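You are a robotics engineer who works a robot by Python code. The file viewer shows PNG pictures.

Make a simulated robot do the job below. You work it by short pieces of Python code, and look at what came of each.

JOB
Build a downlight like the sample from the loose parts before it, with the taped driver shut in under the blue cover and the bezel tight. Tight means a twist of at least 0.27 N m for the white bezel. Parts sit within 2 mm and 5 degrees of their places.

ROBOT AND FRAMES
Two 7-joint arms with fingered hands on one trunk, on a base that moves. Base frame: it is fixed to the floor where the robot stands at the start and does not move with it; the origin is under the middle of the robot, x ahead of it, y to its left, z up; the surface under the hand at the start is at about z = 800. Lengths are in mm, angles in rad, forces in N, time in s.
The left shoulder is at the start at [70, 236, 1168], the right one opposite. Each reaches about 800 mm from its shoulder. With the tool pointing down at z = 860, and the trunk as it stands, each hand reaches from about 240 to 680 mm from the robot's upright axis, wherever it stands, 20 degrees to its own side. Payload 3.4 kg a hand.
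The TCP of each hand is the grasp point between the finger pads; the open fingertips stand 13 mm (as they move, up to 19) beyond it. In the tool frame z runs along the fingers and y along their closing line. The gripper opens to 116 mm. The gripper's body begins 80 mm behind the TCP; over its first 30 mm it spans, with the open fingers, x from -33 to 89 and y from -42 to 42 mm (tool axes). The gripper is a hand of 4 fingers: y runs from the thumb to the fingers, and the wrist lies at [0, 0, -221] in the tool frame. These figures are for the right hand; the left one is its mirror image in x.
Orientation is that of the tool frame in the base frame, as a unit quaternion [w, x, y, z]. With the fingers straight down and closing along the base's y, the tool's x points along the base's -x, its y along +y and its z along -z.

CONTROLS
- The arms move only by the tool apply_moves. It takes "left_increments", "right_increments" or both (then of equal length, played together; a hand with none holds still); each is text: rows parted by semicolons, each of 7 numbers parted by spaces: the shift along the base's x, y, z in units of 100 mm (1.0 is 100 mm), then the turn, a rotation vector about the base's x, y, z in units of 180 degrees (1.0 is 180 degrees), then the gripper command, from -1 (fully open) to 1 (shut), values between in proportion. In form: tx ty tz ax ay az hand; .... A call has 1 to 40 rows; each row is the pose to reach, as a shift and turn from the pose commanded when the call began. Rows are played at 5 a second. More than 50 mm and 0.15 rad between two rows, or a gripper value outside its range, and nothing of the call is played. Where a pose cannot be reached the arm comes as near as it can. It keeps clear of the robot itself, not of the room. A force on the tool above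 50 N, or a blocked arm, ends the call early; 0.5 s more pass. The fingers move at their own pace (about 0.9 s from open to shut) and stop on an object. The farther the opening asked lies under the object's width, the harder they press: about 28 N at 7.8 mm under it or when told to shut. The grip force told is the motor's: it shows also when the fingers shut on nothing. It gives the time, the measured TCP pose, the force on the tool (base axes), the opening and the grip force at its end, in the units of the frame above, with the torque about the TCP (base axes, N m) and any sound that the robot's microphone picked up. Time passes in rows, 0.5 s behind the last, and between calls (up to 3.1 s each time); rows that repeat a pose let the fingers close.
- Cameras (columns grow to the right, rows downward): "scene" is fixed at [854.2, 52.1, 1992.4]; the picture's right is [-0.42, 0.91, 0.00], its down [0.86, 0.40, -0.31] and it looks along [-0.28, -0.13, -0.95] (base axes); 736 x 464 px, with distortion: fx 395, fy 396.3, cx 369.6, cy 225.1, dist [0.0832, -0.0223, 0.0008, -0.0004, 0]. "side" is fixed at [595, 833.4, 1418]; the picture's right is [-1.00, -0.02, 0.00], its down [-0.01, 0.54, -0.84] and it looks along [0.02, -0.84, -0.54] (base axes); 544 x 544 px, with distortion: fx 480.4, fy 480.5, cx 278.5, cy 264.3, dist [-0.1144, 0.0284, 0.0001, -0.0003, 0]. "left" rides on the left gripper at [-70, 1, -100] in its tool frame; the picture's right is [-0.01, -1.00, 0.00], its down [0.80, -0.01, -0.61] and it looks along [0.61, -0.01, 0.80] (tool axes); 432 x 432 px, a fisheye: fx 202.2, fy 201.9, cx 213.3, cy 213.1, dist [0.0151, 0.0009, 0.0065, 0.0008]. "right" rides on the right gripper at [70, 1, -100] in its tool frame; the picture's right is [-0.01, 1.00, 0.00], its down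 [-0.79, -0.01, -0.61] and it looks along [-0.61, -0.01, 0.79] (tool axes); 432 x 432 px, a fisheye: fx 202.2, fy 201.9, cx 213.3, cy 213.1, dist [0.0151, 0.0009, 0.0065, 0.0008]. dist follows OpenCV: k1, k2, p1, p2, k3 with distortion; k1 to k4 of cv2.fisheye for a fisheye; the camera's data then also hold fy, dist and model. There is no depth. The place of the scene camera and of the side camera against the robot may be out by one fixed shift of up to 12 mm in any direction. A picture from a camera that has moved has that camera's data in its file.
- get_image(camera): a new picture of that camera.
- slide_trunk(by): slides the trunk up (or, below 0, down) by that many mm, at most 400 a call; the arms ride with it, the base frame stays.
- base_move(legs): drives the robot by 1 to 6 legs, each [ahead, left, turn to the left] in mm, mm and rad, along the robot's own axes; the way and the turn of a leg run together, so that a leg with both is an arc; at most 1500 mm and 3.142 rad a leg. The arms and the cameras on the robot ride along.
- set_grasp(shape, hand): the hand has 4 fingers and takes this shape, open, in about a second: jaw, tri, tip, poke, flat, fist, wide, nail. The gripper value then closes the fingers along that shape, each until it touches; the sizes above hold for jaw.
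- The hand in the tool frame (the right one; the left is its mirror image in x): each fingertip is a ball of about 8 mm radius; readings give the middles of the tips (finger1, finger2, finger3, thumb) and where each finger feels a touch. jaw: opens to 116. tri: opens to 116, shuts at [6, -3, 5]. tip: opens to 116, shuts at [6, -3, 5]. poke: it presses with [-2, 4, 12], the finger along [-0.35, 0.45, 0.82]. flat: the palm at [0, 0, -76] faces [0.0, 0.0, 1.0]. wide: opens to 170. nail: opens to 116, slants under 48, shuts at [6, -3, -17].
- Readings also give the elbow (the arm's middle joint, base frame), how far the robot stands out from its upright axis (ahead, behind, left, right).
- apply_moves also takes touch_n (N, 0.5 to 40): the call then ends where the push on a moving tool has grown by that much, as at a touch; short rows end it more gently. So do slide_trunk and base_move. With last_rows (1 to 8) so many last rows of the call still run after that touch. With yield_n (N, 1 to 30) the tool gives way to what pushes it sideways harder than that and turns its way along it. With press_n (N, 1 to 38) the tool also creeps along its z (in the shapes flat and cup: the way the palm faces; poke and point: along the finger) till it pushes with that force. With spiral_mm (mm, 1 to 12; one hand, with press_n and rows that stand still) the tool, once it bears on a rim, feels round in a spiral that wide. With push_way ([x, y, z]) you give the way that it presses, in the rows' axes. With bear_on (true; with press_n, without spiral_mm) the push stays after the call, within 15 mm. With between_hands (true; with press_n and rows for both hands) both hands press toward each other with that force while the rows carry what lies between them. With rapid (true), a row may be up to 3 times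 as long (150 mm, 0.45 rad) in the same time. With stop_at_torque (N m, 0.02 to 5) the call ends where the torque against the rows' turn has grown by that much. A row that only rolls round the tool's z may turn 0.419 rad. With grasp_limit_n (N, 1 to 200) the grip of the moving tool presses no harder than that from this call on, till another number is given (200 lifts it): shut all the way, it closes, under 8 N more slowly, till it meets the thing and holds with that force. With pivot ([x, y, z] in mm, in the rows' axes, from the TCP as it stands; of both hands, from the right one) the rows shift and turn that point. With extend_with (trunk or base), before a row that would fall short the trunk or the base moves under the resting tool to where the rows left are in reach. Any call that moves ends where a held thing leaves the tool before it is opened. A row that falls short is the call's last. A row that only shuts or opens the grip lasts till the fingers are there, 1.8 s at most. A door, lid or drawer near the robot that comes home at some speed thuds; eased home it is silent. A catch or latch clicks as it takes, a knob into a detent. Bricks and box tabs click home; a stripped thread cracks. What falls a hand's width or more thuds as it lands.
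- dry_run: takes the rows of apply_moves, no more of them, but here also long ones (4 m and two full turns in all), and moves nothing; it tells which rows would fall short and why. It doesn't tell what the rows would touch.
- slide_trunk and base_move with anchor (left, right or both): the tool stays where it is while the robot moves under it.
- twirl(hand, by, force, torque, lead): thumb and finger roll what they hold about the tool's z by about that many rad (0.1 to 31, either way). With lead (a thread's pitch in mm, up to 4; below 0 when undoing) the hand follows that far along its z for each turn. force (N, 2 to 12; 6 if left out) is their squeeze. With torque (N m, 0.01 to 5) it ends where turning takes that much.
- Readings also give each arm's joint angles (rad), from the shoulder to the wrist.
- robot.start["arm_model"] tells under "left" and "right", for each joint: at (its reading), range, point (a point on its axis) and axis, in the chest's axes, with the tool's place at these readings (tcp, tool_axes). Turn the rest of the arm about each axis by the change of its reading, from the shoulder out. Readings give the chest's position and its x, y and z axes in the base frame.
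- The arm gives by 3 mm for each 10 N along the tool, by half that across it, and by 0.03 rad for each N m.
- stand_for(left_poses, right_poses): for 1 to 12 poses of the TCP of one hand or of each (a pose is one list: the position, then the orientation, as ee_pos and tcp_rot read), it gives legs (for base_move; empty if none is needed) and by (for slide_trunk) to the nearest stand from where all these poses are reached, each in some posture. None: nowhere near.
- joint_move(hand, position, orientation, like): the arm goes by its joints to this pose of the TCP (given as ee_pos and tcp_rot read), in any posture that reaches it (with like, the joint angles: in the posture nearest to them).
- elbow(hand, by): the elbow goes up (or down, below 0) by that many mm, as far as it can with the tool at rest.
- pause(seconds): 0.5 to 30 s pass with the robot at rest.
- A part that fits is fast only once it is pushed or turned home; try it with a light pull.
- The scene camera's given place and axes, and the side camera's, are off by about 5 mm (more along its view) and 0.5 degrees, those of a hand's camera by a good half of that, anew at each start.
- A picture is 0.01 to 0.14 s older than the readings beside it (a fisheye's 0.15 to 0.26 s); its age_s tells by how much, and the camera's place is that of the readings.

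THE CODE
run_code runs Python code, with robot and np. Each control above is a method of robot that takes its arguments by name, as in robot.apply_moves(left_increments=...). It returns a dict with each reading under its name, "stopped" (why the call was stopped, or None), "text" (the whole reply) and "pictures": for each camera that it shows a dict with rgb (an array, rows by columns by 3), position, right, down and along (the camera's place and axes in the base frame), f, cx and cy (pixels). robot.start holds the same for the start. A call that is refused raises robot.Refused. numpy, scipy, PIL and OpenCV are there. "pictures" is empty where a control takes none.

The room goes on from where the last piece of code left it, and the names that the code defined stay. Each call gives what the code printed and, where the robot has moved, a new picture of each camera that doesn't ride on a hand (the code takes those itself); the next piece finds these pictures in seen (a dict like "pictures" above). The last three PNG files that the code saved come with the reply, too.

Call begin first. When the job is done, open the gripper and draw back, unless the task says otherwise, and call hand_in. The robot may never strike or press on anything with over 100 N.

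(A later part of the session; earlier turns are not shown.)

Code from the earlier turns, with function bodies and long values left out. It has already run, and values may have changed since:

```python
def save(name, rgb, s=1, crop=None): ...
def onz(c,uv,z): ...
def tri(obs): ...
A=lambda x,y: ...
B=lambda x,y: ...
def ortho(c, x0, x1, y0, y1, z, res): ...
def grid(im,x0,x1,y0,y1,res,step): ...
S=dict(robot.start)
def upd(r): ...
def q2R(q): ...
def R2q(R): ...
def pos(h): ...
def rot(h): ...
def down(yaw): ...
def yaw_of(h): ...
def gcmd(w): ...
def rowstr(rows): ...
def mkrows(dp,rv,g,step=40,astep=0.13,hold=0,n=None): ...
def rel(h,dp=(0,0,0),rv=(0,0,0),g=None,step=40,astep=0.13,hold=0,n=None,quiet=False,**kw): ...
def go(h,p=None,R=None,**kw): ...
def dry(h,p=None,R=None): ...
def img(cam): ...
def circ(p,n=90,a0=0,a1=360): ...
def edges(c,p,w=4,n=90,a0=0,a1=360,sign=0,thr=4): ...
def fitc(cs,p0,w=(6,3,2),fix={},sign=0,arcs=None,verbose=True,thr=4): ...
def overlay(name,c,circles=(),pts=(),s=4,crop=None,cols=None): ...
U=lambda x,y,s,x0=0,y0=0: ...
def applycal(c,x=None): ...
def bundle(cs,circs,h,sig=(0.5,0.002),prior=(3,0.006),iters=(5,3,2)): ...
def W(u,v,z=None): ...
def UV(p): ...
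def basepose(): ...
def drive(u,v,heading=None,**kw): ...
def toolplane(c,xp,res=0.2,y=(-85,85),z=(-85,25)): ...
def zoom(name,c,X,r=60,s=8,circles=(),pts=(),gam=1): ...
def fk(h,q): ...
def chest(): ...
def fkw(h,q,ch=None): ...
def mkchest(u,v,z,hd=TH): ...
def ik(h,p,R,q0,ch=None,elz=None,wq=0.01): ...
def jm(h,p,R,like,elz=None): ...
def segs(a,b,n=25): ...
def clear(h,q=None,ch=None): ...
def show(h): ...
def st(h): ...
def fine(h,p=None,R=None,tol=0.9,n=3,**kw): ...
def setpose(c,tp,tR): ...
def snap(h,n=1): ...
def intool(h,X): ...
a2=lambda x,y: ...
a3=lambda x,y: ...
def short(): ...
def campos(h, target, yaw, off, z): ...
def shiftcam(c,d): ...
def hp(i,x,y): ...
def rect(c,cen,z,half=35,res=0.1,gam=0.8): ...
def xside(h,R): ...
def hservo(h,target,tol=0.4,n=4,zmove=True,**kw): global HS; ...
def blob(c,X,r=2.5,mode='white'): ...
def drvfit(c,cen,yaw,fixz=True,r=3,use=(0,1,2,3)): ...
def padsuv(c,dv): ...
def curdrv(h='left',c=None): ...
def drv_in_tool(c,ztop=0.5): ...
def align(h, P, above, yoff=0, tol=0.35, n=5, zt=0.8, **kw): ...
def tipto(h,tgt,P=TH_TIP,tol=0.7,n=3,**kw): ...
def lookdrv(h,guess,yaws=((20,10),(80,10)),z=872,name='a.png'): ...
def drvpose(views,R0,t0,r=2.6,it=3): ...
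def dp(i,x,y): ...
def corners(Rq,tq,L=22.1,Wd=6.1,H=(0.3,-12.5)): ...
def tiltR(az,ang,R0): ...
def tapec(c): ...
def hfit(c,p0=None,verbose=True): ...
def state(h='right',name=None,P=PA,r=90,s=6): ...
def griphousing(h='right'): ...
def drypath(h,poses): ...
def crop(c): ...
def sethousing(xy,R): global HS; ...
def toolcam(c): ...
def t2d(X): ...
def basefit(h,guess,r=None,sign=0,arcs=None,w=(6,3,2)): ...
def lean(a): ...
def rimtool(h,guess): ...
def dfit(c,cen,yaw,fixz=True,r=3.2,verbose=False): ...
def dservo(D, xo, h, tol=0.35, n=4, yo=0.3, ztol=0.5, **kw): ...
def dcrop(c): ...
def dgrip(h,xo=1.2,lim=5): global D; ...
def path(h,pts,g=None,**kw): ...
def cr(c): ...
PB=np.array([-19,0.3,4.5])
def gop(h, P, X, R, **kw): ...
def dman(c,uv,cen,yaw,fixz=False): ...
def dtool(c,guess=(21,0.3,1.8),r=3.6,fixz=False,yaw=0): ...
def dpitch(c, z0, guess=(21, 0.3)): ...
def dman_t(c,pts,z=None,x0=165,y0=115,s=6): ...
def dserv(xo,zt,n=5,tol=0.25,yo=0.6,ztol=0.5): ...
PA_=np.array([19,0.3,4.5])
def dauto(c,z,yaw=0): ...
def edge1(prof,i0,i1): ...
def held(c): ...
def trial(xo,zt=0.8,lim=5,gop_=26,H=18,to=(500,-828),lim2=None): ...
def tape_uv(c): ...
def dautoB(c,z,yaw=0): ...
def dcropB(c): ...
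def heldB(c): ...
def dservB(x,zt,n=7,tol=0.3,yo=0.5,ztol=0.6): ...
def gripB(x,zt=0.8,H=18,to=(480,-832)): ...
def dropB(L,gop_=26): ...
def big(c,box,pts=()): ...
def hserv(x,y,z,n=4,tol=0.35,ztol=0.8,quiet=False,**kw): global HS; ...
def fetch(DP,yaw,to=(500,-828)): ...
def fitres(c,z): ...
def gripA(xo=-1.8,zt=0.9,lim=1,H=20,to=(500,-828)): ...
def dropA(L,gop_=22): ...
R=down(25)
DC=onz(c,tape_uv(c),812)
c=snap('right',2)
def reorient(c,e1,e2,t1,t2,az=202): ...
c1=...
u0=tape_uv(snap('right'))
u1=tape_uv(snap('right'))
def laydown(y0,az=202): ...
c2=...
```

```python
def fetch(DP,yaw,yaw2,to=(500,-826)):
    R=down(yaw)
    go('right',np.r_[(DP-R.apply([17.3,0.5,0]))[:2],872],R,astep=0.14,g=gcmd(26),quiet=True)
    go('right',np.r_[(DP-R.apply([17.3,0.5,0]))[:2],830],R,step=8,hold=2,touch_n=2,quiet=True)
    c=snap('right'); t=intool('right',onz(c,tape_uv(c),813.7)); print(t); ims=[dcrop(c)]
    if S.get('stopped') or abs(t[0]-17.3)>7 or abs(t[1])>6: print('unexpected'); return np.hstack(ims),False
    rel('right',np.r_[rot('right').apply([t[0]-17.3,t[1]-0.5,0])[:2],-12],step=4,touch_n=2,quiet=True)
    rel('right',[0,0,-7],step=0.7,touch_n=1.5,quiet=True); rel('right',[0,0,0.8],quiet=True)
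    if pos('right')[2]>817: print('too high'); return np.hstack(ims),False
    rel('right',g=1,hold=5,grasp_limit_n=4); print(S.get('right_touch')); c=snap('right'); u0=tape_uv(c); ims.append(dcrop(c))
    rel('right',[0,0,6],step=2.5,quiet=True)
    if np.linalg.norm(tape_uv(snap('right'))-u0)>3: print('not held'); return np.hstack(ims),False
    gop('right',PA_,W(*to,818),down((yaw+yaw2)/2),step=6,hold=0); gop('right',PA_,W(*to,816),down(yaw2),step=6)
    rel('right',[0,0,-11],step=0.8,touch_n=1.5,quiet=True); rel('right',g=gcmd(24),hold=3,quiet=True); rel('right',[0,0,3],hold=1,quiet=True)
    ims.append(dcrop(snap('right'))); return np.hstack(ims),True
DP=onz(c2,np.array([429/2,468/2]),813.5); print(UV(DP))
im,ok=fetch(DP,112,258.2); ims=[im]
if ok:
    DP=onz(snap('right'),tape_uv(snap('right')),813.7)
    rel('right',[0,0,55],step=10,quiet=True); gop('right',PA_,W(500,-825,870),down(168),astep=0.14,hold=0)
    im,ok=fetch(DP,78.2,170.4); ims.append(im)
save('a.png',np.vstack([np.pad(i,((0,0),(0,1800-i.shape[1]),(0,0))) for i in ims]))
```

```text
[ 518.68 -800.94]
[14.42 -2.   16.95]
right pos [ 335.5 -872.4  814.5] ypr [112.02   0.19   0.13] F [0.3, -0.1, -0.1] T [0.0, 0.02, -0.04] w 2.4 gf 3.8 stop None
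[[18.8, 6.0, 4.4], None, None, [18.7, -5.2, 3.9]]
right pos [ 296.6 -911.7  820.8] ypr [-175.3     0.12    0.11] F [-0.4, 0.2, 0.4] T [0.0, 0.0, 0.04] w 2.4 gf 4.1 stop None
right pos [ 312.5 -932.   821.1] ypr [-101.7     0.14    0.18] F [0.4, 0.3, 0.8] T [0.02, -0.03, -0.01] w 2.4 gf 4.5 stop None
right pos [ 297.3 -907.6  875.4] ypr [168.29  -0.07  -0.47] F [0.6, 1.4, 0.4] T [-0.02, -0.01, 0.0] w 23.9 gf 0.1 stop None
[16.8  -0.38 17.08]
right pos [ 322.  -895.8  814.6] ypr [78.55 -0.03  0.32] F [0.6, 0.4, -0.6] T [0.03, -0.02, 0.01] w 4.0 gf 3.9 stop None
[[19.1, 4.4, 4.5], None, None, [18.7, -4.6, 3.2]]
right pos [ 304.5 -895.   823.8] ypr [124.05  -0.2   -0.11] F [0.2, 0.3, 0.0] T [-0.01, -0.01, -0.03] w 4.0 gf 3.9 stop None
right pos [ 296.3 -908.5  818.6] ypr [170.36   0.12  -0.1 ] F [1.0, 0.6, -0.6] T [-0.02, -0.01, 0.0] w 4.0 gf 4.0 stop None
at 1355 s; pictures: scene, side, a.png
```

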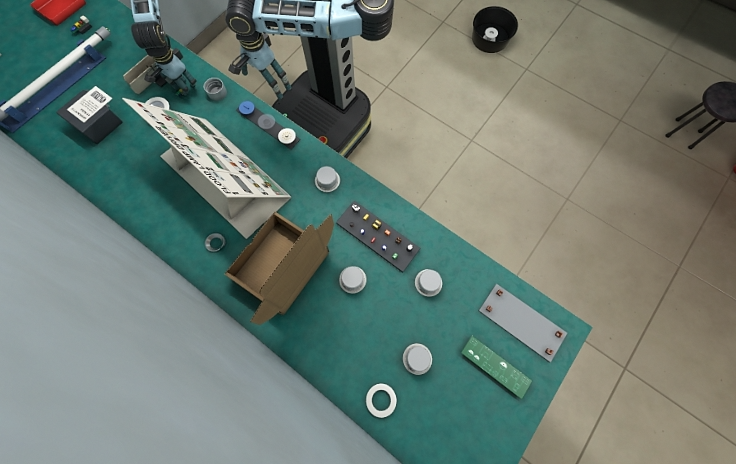

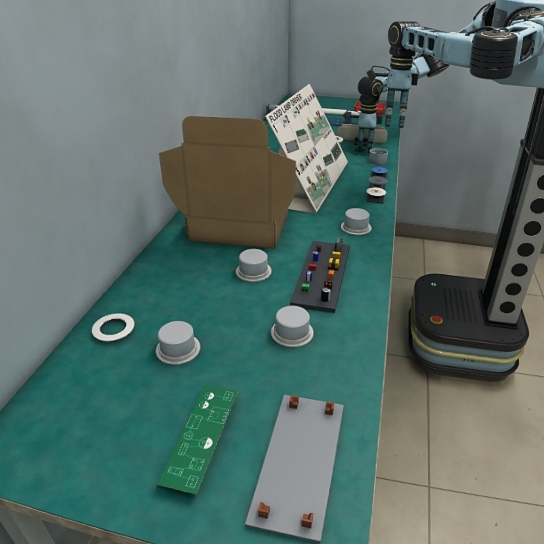

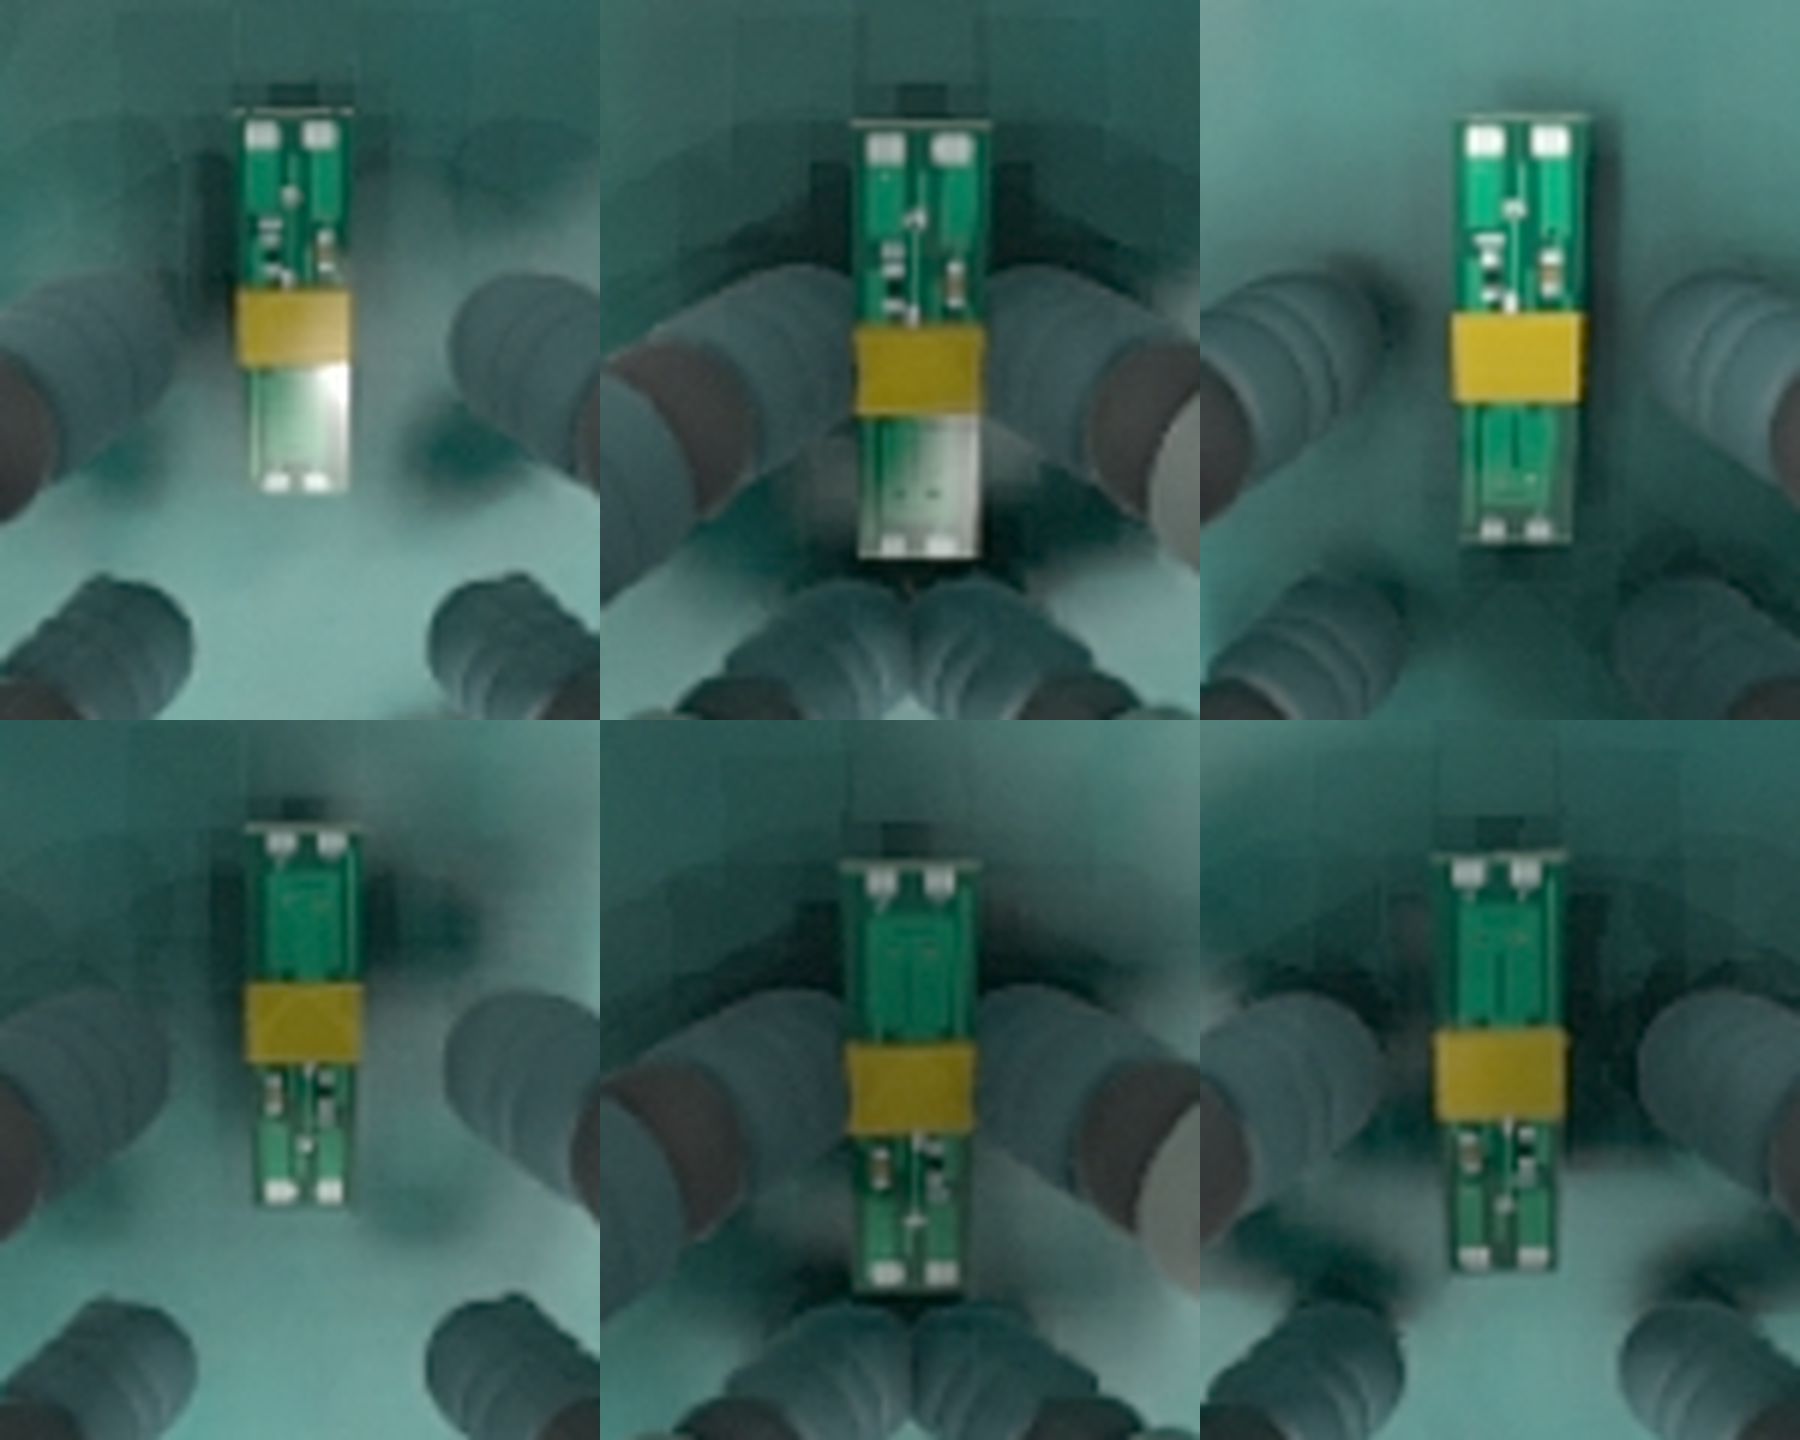

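```python
YW=170.4
def gripA(xo=-1.8,zt=0.9,lim=1,H=20,to=(500,-828)):
    c=snap('right')
    if fitres(c,pos('right')[2]-813.4)>4: raise Exception('driver not seen solder side up')
    c0,t0=dserv(xo,zt,n=7,tol=0.35,ztol=0.6)
    rel('right',g=1,hold=8,grasp_limit_n=lim,quiet=True); zp=pos('right')[2]; print('  tips',S['right_fingertips'],S['right_grasp_force'])
    rel('right',[0,0,H],step=3,quiet=True)
    go('right',np.r_[W(*to)-down(YW).apply([19,0,0])[:2],zp+H],down(YW),step=4,astep=0.1,hold=2,quiet=True); c1=snap('right',3); h0,h1=held(c0),held(c1)
    print('  picture before',h0,'held',h1,'tips',S['right_fingertips']); return dict(t0=t0,h0=h0,h1=h1,c0=c0,c1=c1,lim=lim)
rows=[]
try:
    for i in range(4): rows.append(dropA(gripA()))
except Exception as e: print(e)
while len(rows)<4: rows.append(np.zeros((360,900,3),np.uint8))
save('a.png',np.vstack([np.hstack(rows[:2]),np.hstack(rows[2:])]))
```

```text
before grip [17.34  0.92  0.3   0.13] tries 2
  tips [[19.7, 12.7, 5.1], [-18.5, 7.6, 5.3], [-18.8, -6.7, 4.6], [18.8, -11.3, 5.0]] 1.0
  picture before [138.18 175.07 208.65 217.6   24.06] held [136.98 174.96 208.71 217.98  23.34] tips [[18.9, 12.8, 4.0], [-18.5, 7.6, 5.3], [-19.4, -6.6, 4.5], [20.0, -10.7, 4.8]]
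 LANDED [16.69  1.15 21.2   0.09] y predicted 1.04
 before grip [17.04  0.33  0.66 -0.11] tries 7
  tips [[18.6, 12.6, 5.1], [-19.0, 7.3, 4.1], [-18.1, -8.3, 3.7], [19.0, -10.6, 5.1]] 1.0
  picture before [138.55 175.37 208.68 216.41  24.15] held [139.86 177.16 209.9  218.19  23.25] tips [[18.6, 12.6, 5.1], [-19.0, 7.3, 4.1], [-18.1, -8.3, 3.7], [19.0, -10.6, 5.1]]
 LANDED [17.52  1.21 21.16  0.63] y predicted 1.16
 before grip [16.97  0.53  1.11  0.44] tries 2
  tips [[18.9, 12.9, 5.1], [-19.1, 7.3, 4.0], [-18.9, -6.8, 3.7], [18.8, -11.1, 4.9]] 1.3
  picture before [138.17 175.06 208.59 216.74  24.19] held [137.4  175.02 208.61 217.47  22.83] tips [[18.4, 12.5, 4.6], [-19.1, 7.3, 4.0], [-18.9, -6.8, 3.7], [18.8, -11.1, 4.9]]
driver [-11.91  11.06 -39.43 177.79] res [ 0.14 -0.76 -0.41  0.27  3.44 -1.47 -3.16  2.01]
 LANDED [11.91 11.06 39.43 -2.21] y predicted 0.76
driver [-14.51  10.68 -27.27 181.36] res [ 0.12 -0.99 -0.95  0.77  1.41 -6.38 -0.48  6.65]
driver not seen solder side up
at 1384 s; pictures: scene, side, a.png
```

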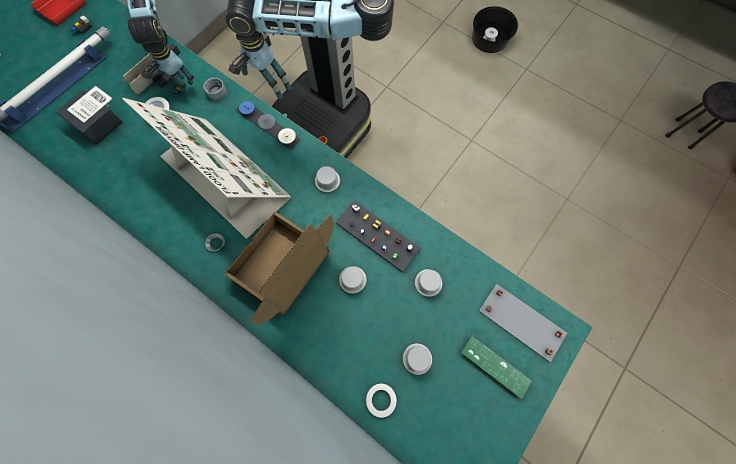

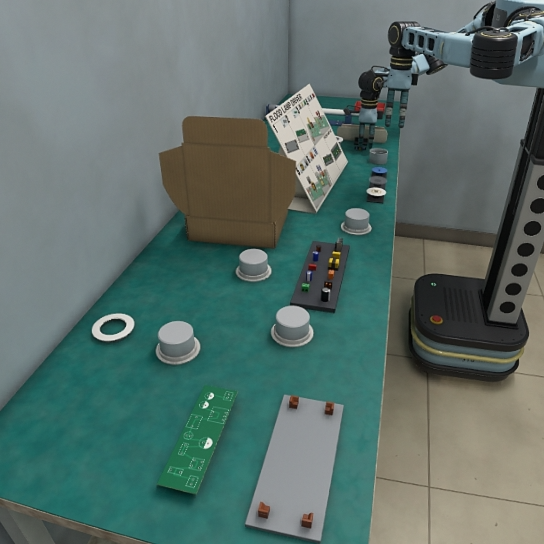

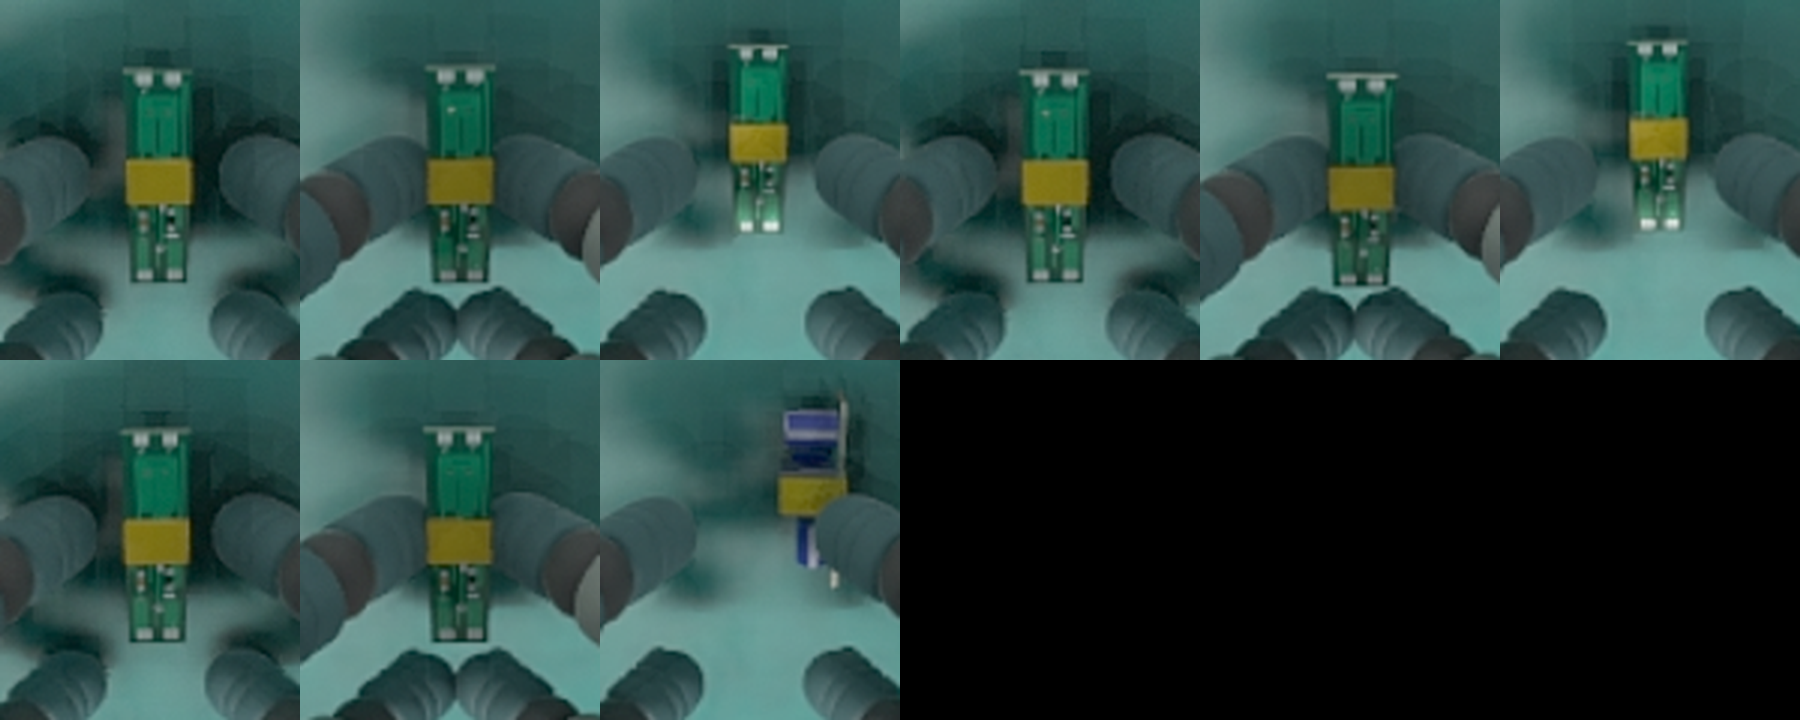

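```python
c=snap('right'); DC=onz(c,tape_uv(c),812); print(UV(DC))
rel('right',[0,0,35],step=10,quiet=True)
R=down(80); go('right',np.r_[(DC+R.apply([19,0,0]))[:2],872],R,astep=0.14,hold=2,g=gcmd(50),quiet=True)
c=snap('right',2); DC=onz(c,tape_uv(c),812); print(UV(DC))
go('right',np.r_[(DC+R.apply([19,0,0]))[:2],838],R,step=6,hold=2,touch_n=2)
c=snap('right',2); save('a.png',np.hstack([overlay(None,c,s=2),zoom(None,c,DC,r=72,s=6,gam=0.7,pts=[DC])]))
```

```text
[ 501.13 -840.62]
[ 502.62 -842.92]
right pos [ 311.1 -949.8  837.6] ypr [80.18 -0.31 -0.19] F [-0.3, 0.4, -0.2] T [0.0, 0.02, -0.01] w 49.1 gf 0.1 stop None
None origin 143 133 scale 6
at 1391 s; pictures: scene, side, a.png
```

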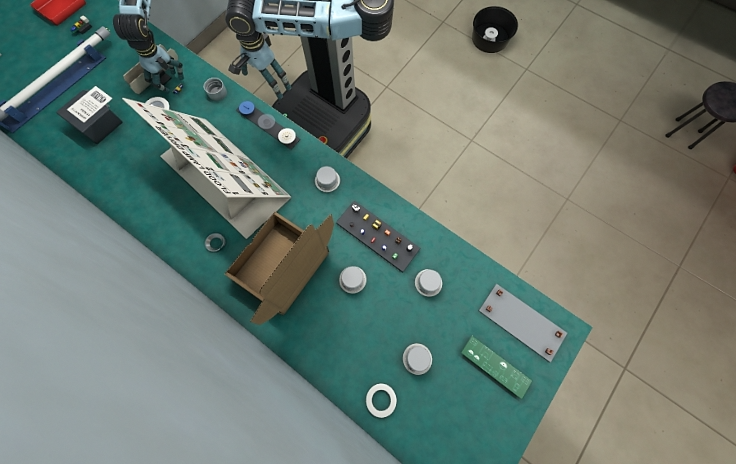

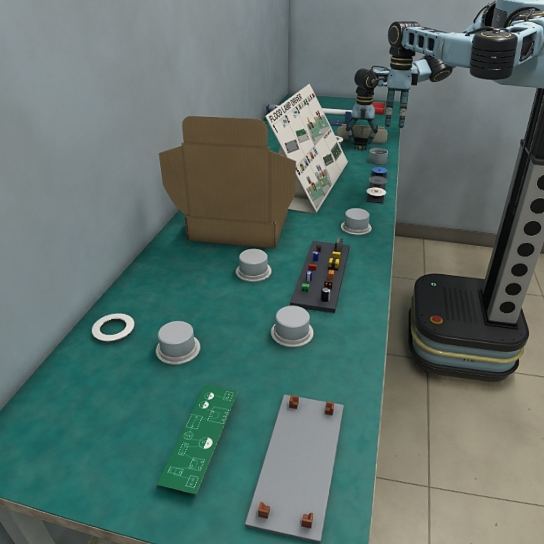

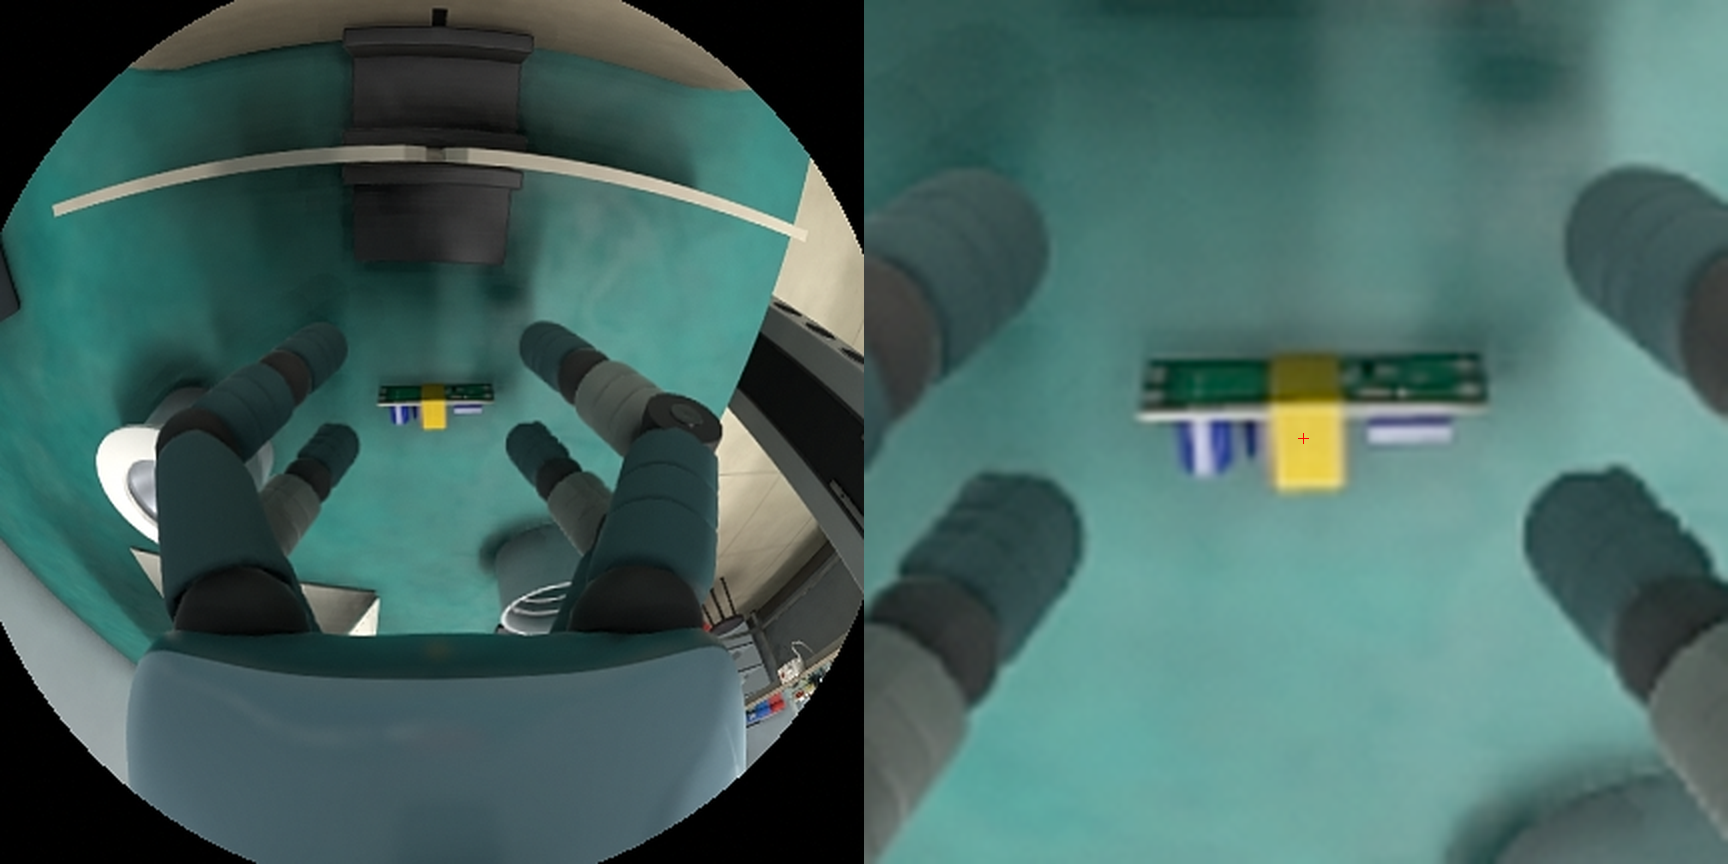

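```python
def endpinch(c,e1,e2,t1,t2):
    e1,e2=onz(c,e1,811.8),onz(c,e2,811.8); t1,t2=onz(c,t1,812),onz(c,t2,812)
    a,b=intool('right',e1),intool('right',e2); dy=np.arctan2(b[0]-a[0],b[1]-a[1]); print('len',np.linalg.norm(e2-e1),'dyaw',np.degrees(dy))
    X=pos('right')+rot('right').apply([intool('right',(t1+t2)/2)[0],(a[1]+b[1])/2,0]); y0=(yaw_of('right')[0]+np.degrees(dy)+30)%360-30; R=down(y0)
    go('right',np.r_[(X-R.apply([-20,0.5,0]))[:2],820],R,step=5,hold=1,g=gcmd(50),quiet=True,touch_n=2)
    rel('right',[0,0,-9],step=0.7,touch_n=1.5,quiet=True)
    rel('right',[0,0,0],g=1,hold=6,grasp_limit_n=5); print(S.get('right_touch')); u0=tape_uv(snap('right'))
    rel('right',[0,0,6],step=3,hold=1,quiet=True); rel('right',[0,0,7],step=3,hold=1); u1=tape_uv(snap('right')); print(u0,u1)
    return y0,np.linalg.norm(u1-u0)<2.5
y0,ok=endpinch(c,U(1138-864,415,6,143,133),U(1490-864,408,6,143,133),U(1306-864,399,6,143,133),U(1310-864,490,6,143,133))
if ok:
    c2=laydown(y0); save('a.png',overlay(None,c2,s=2))
```

```text
len 44.718745875793736 dyaw 1.0917824737989377
right pos [ 310.1 -945.4  813.9] ypr [81.08  0.14  0.34] F [0.8, 0.0, 1.2] T [-0.05, 0.01, 0.0] w 7.1 gf 5.2 stop None
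[None, [-17.3, 18.6, 5.2], [-18.1, -18.0, 5.4], None]
right pos [ 309.4 -947.3  820.6] ypr [81.08  0.14  0.34] F [-0.1, -1.2, 0.7] T [0.01, 0.02, 0.01] w 7.1 gf 4.9 stop None
[216.09 221.43] [216.   221.43]
right pos [ 306.3 -920.3  874.7] ypr [81.08 -0.03  0.32] F [-0.4, 0.1, -0.3] T [0.0, -0.02, 0.05] w 7.0 gf 4.6 stop None
right pos [ 326.9 -914.   873.1] ypr [141.57  -0.03  -0.25] F [-0.7, -0.2, -0.4] T [0.01, 0.0, -0.01] w 7.0 gf 5.0 stop None
right pos [ 337.4 -888.9  868.6] ypr [-157.85    0.32   -0.18] F [0.1, 0.2, -0.6] T [0.01, 0.01, 0.01] w 7.0 gf 5.3 stop None
right pos [ 340.  -889.7  869.8] ypr [-135.31  -57.57   40.38] F [-0.1, 0.3, -0.7] T [0.01, 0.0, 0.01] w 7.0 gf 4.7 stop None
right pos [ 341.5 -887.1  833.8] ypr [-134.56  -58.18   40.8 ] F [0.0, -0.1, -0.6] T [-0.02, -0.03, -0.02] w 7.0 gf 5.0 stop None
right pos [ 341.2 -888.5  827.2] ypr [-134.78  -58.29   40.58] F [0.1, -0.7, 0.9] T [0.04, -0.02, -0.02] w 7.0 gf 5.2 stop stopped in row 13 (right hand): the force on the tool changed by as much as was asked; the commanded pose now lies on the row's line, as far along as the tool got
[ 338.1  -890.07  807.98] [None, [-19.3, 19.0, 4.2], [-18.7, -19.8, 7.6], None]
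right pos [ 322.4 -894.5  892.9] ypr [-135.12  -57.63   39.98] F [0.0, 0.2, 0.6] T [0.03, 0.03, -0.01] w 49.7 gf 0.1 stop None
right pos [ 326.9 -888.1  880.7] ypr [-157.85   -0.18   -0.32] F [0.1, -0.2, -0.4] T [-0.01, -0.01, 0.01] w 49.7 gf 0.1 stop None
at 1423 s; pictures: scene, side, a.png
```

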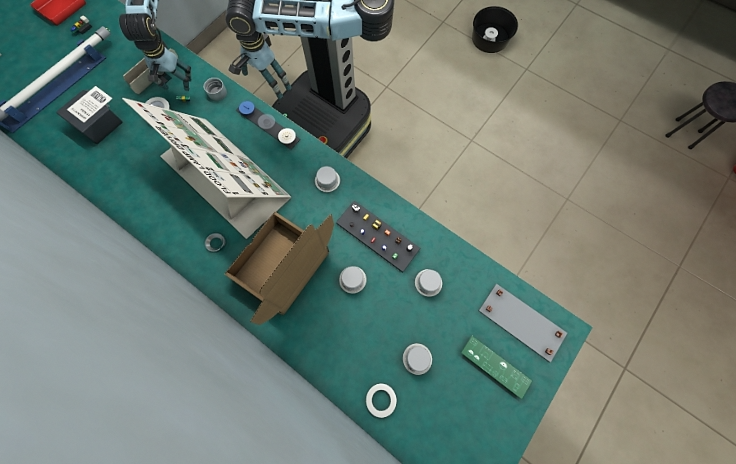

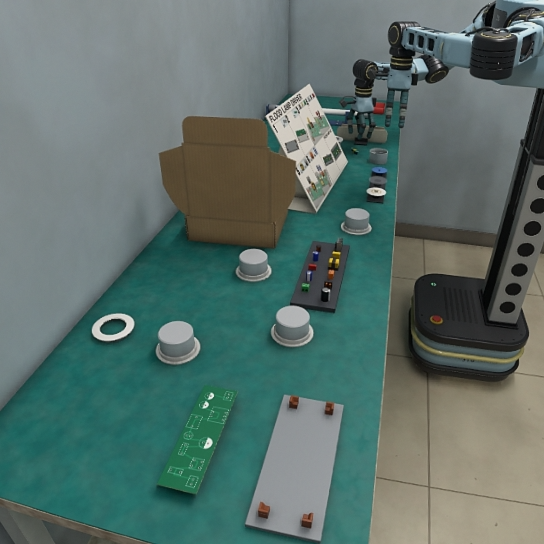

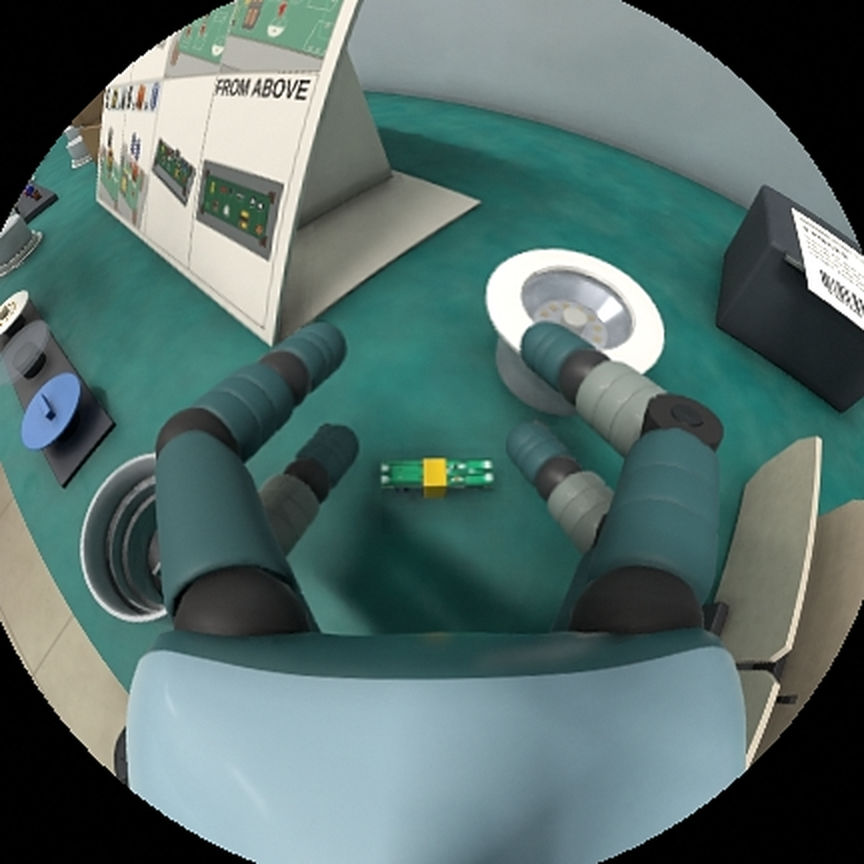

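```python
DP=onz(c2,np.array([435/2,472/2]),813.5); print(UV(DP))
im,ok=fetch(DP,112,258.2)
if ok:
    c=snap('right'); DP=onz(c,tape_uv(c),813.7)
    rel('right',[0,0,55],step=10,quiet=True); gop('right',PA_,W(500,-825,870),down(168),astep=0.14,hold=0)
    im,ok=fetch(DP,78.2,YW)
def putback():
    rel('right',[0,0,816.5-pos('right')[2]],step=3,quiet=True); rel('right',[0,0,-6],step=0.7,touch_n=1.5,quiet=True); rel('right',g=gcmd(24),hold=3,quiet=True); rel('right',[0,0,2],hold=1,quiet=True)
def goodgrip(n=5):
    for i in range(n):
        L=gripA(xo=-2.1,zt=0.7,lim=5,H=8)
        if 176.2<L['h1'][1]<177.9 and 215.3<L['h1'][3]<219.0: return L
        putback()
if ok:
    L=goodgrip(); save('a.png',np.hstack([dcrop(L[k]) for k in('c0','c1')]))
```

```text
[ 517.54 -800.06]
[15.04 -1.4  15.91]
right pos [ 333.3 -870.7  815.4] ypr [112.17  -0.35  -0.1 ] F [-0.2, -0.3, -0.6] T [0.01, -0.01, -0.01] w 2.6 gf 4.3 stop None
[[18.9, 6.8, 4.2], None, None, [19.0, -4.0, 3.7]]
right pos [ 293.3 -913.8  821.6] ypr [-175.07    0.34   -0.13] F [0.1, -0.2, -0.3] T [-0.01, -0.02, 0.0] w 2.5 gf 3.5 stop None
right pos [ 314.  -932.7  820.5] ypr [-101.45    0.16    0.02] F [0.0, 0.2, -0.4] T [-0.02, -0.02, -0.01] w 2.5 gf 3.9 stop None
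right pos [ 298.7 -908.1  876.3] ypr [168.07  -0.09  -0.24] F [-0.6, -0.7, 0.3] T [0.02, -0.03, 0.0] w 24.5 gf 0.0 stop None
[13.83  2.76 16.62]
right pos [ 324.  -895.5  814. ] ypr [78.64  0.32  0.03] F [-0.2, -0.4, -0.6] T [0.0, 0.0, 0.0] w 5.2 gf 3.4 stop None
[[19.2, 3.6, 4.5], None, None, [18.8, -6.8, 4.0]]
right pos [ 307.9 -895.   821.3] ypr [124.05   0.09   0.57] F [0.5, 0.6, 0.5] T [-0.03, 0.02, -0.01] w 4.7 gf 3.1 stop None
right pos [ 296.2 -910.   822.3] ypr [170.48  -0.34  -0.03] F [-0.9, 1.0, -0.4] T [0.01, 0.01, 0.01] w 4.7 gf 3.6 stop None
 before grip [16.56  0.68  0.55  0.07] tries 4
  tips [[18.5, 13.4, 4.4], [-19.0, 6.1, 4.2], [-19.0, -6.5, 4.8], [18.8, -8.9, 3.2]] 5.2
  picture before [139.23 176.16 209.82 217.42  24.02] held [140.74 177.43 211.14 220.3   22.35] tips [[18.9, 12.5, 5.1], [-19.0, 6.1, 4.2], [-19.0, -6.5, 4.8], [18.8, -8.9, 3.2]]
 before grip [16.98  0.39  0.2   0.17] tries 6
  tips [[19.5, 12.0, 5.7], [-18.3, 5.8, 4.0], [-19.0, -6.4, 3.6], [18.8, -10.1, 3.9]] 5.3
  picture before [138.73 175.86 209.32 216.58  24.3 ] held [138.71 176.   209.86 217.54  22.87] tips [[19.5, 12.0, 5.7], [-18.3, 5.8, 4.0], [-19.0, -6.4, 3.6], [18.8, -10.1, 3.9]]
 before grip [16.94  0.96  1.28  0.08] tries 2
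  tips [[18.9, 12.1, 4.7], [-19.4, 6.3, 3.8], [-18.8, -5.7, 4.2], [19.0, -10.5, 4.6]] 4.5
  picture before [138.17 175.05 208.6  217.56  23.88] held [138.68 175.94 209.69 217.1   22.95] tips [[18.9, 12.1, 4.7], [-19.4, 6.3, 3.8], [-18.8, -5.7, 4.2], [19.0, -10.5, 4.6]]
 before grip [16.99  0.68  0.89  0.02] tries 2
  tips [[18.6, 11.5, 4.7], [-18.5, 5.9, 3.8], [-19.7, -6.1, 4.2], [18.4, -10.8, 4.4]] 4.9
  picture before [138.25 175.19 208.61 217.45  24.15] held [138.68 176.14 209.92 217.13  23.13] tips [[18.6, 11.5, 4.7], [-18.5, 5.9, 3.8], [-19.7, -6.1, 4.2], [18.4, -10.8, 4.4]]
 before grip [16.58  0.52  0.66  0.37] tries 6
  tips [[19.8, 11.1, 4.4], [-19.3, 7.3, 4.4], [-18.2, -5.1, 3.6], [19.1, -11.7, 3.9]] 5.2
  picture before [139.05 176.09 209.55 216.89  23.94] held [140.88 177.63 212.6  215.05  22.76] tips [[19.8, 11.1, 4.4], [-19.3, 7.3, 4.4], [-18.2, -5.1, 3.6], [19.1, -11.7, 3.9]]
Traceback (most recent call last):
  File "code152", line 15, in <module>
    L=goodgrip(); save('a.png',np.hstack([dcrop(L[k]) for k in('c0','c1')]))
                                                ~^^^
TypeError: 'NoneType' object is not subscriptable
at 1538 s; pictures: scene, side
```

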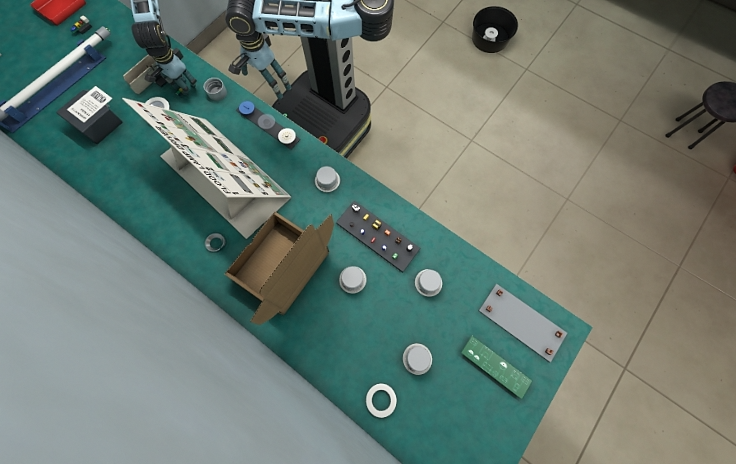

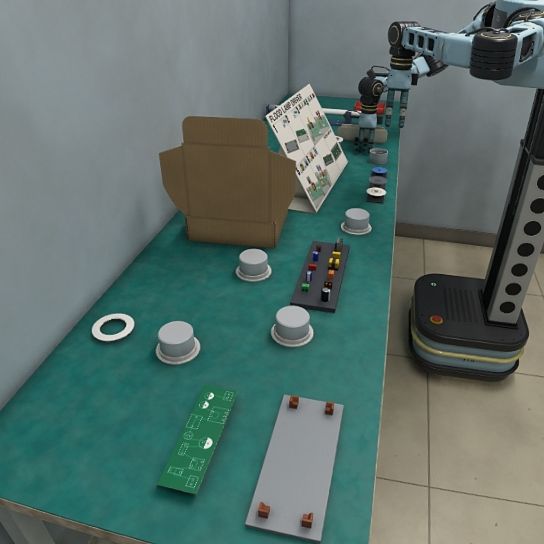

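```python
def goodgrip(n=6):
    for i in range(n):
        L=gripA(xo=-2.3,zt=0.7,lim=5,H=8)
        if 176.15<L['h1'][1]<177.9 and 215.3<L['h1'][3]<219.0: return L
        putback()
L=goodgrip()
if L: save('a.png',np.hstack([dcrop(L[k]) for k in('c0','c1')]))
```

```text
before grip [17.05  0.9   0.46 -0.02] tries 2
  tips [[18.6, 10.4, 3.7], [-19.4, 4.8, 3.8], [-19.0, -7.0, 3.5], [18.8, -11.5, 3.8]] 5.3
  picture before [138.69 175.71 208.73 217.66  24.27] held [138.72 176.15 213.54 216.76  23.09] tips [[18.6, 10.4, 3.7], [-19.4, 4.8, 3.8], [-19.0, -7.0, 3.5], [18.8, -11.5, 3.8]]
at 1544 s; pictures: scene, side, a.png
```

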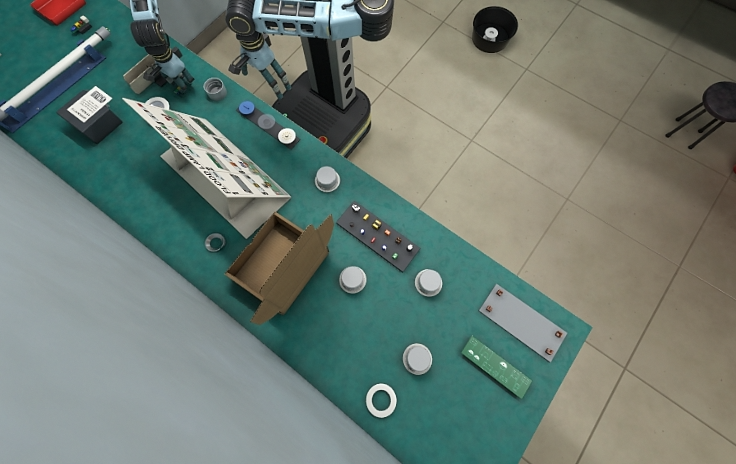

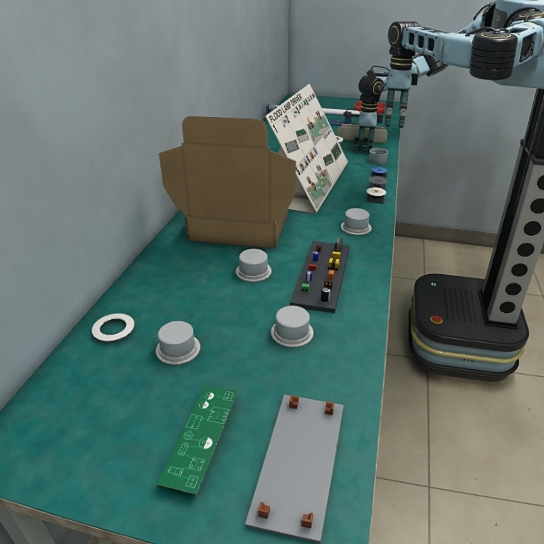

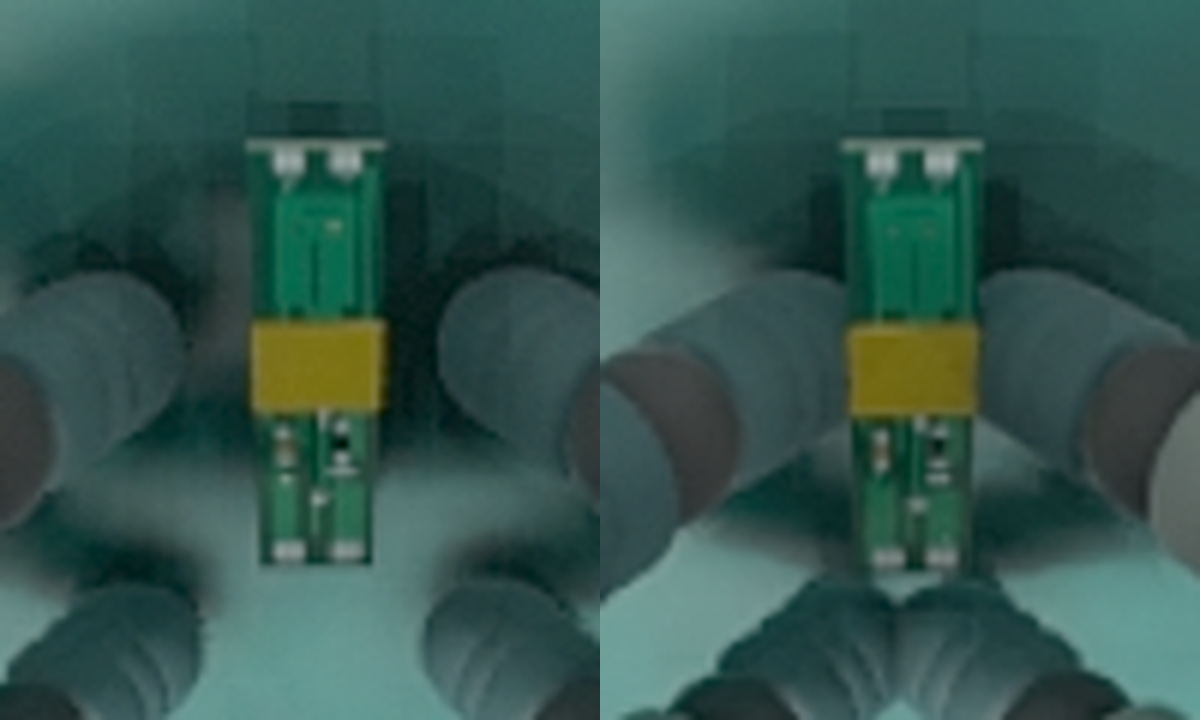

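```python
def goodgrip(n=7):
    for i in range(n):
        L=gripA(xo=-2.45,zt=0.7,lim=5,H=8); tp=np.array(S['right_fingertips']); yb=(tp[1,1]+tp[2,1])/2+0.5; yd=0.46+(L['h1'][3]-216.93)/1.8
        print('   B mid',yb,'driver y',yd)
        if 176.8<L['h1'][1]<178.0 and abs(yd-0.6)<1.1 and abs(yb-yd)<0.9: return L
        putback()
putback(); L=goodgrip()
if L: save('a.png',np.hstack([dcrop(L[k]) for k in('c0','c1')]))
```

```text
before grip [16.24  0.5   0.37  0.38] tries 7
  tips [[19.4, 13.3, 4.1], [-18.5, 6.9, 3.6], [-19.6, -4.6, 5.7], [19.2, -9.5, 4.3]] 5.3
  picture before [140.03 177.03 210.11 217.04  23.71] held [141.68 178.18 211.03 218.6   22.24] tips [[19.4, 13.3, 4.1], [-18.5, 6.9, 3.6], [-18.6, -5.1, 4.0], [19.2, -9.5, 4.3]]
   B mid 1.4000000000000004 driver y 1.3856710992579069
 before grip [16.45  0.35  1.06 -0.05] tries 7
  tips [[19.4, 11.4, 4.0], [-18.9, 4.6, 5.1], [-19.8, -5.9, 4.9], [19.7, -10.7, 4.2]] 4.6
  picture before [139.1  175.92 208.87 216.48  24.12] held [140.72 177.25 209.98 217.53  22.51] tips [[19.4, 11.4, 4.0], [-18.9, 4.6, 5.1], [-19.8, -5.9, 4.9], [19.7, -10.7, 4.2]]
   B mid -0.15000000000000036 driver y 0.7922533053042145
 before grip [16.43  0.18  0.92 -0.52] tries 2
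  tips [[18.4, 11.1, 4.6], [-19.3, 6.0, 3.2], [-19.4, -6.1, 4.4], [19.5, -11.8, 4.3]] 5.2
  picture before [139.24 176.13 209.14 216.32  24.17] held [140.89 177.67 211.1  215.29  22.59] tips [[18.4, 11.1, 4.6], [-19.3, 6.0, 3.2], [-19.4, -6.1, 4.4], [19.5, -11.8, 4.3]]
   B mid 0.4500000000000002 driver y -0.4509053595609693
 before grip [16.75  0.18  0.44 -0.5 ] tries 5
  tips [[19.0, 11.9, 4.9], [-19.1, 6.2, 3.6], [-18.9, -6.9, 3.7], [18.9, -10.0, 5.6]] 4.8
  picture before [138.79 175.99 209.51 216.4   24.18] held [139.21 176.31 209.92 217.7   22.41] tips [[19.0, 11.9, 4.9], [-19.1, 6.2, 3.6], [-18.9, -6.9, 3.7], [18.9, -10.0, 5.6]]
   B mid 0.1499999999999999 driver y 0.8866279567736812
 before grip [16.35  0.26  0.65 -0.31] tries 4
  tips [[19.4, 11.8, 4.9], [-18.9, 6.2, 4.4], [-18.8, -4.6, 2.9], [18.4, -10.7, 4.2]] 4.9
  picture before [139.87 176.49 209.95 216.63  24.11] held [140.52 177.33 210.46 217.16  22.74] tips [[19.4, 11.8, 4.9], [-18.9, 6.2, 4.4], [-18.8, -4.6, 2.9], [18.4, -10.7, 4.2]]
   B mid 1.3000000000000003 driver y 0.5874185912191052
at 1608 s; pictures: scene, side, a.png
```

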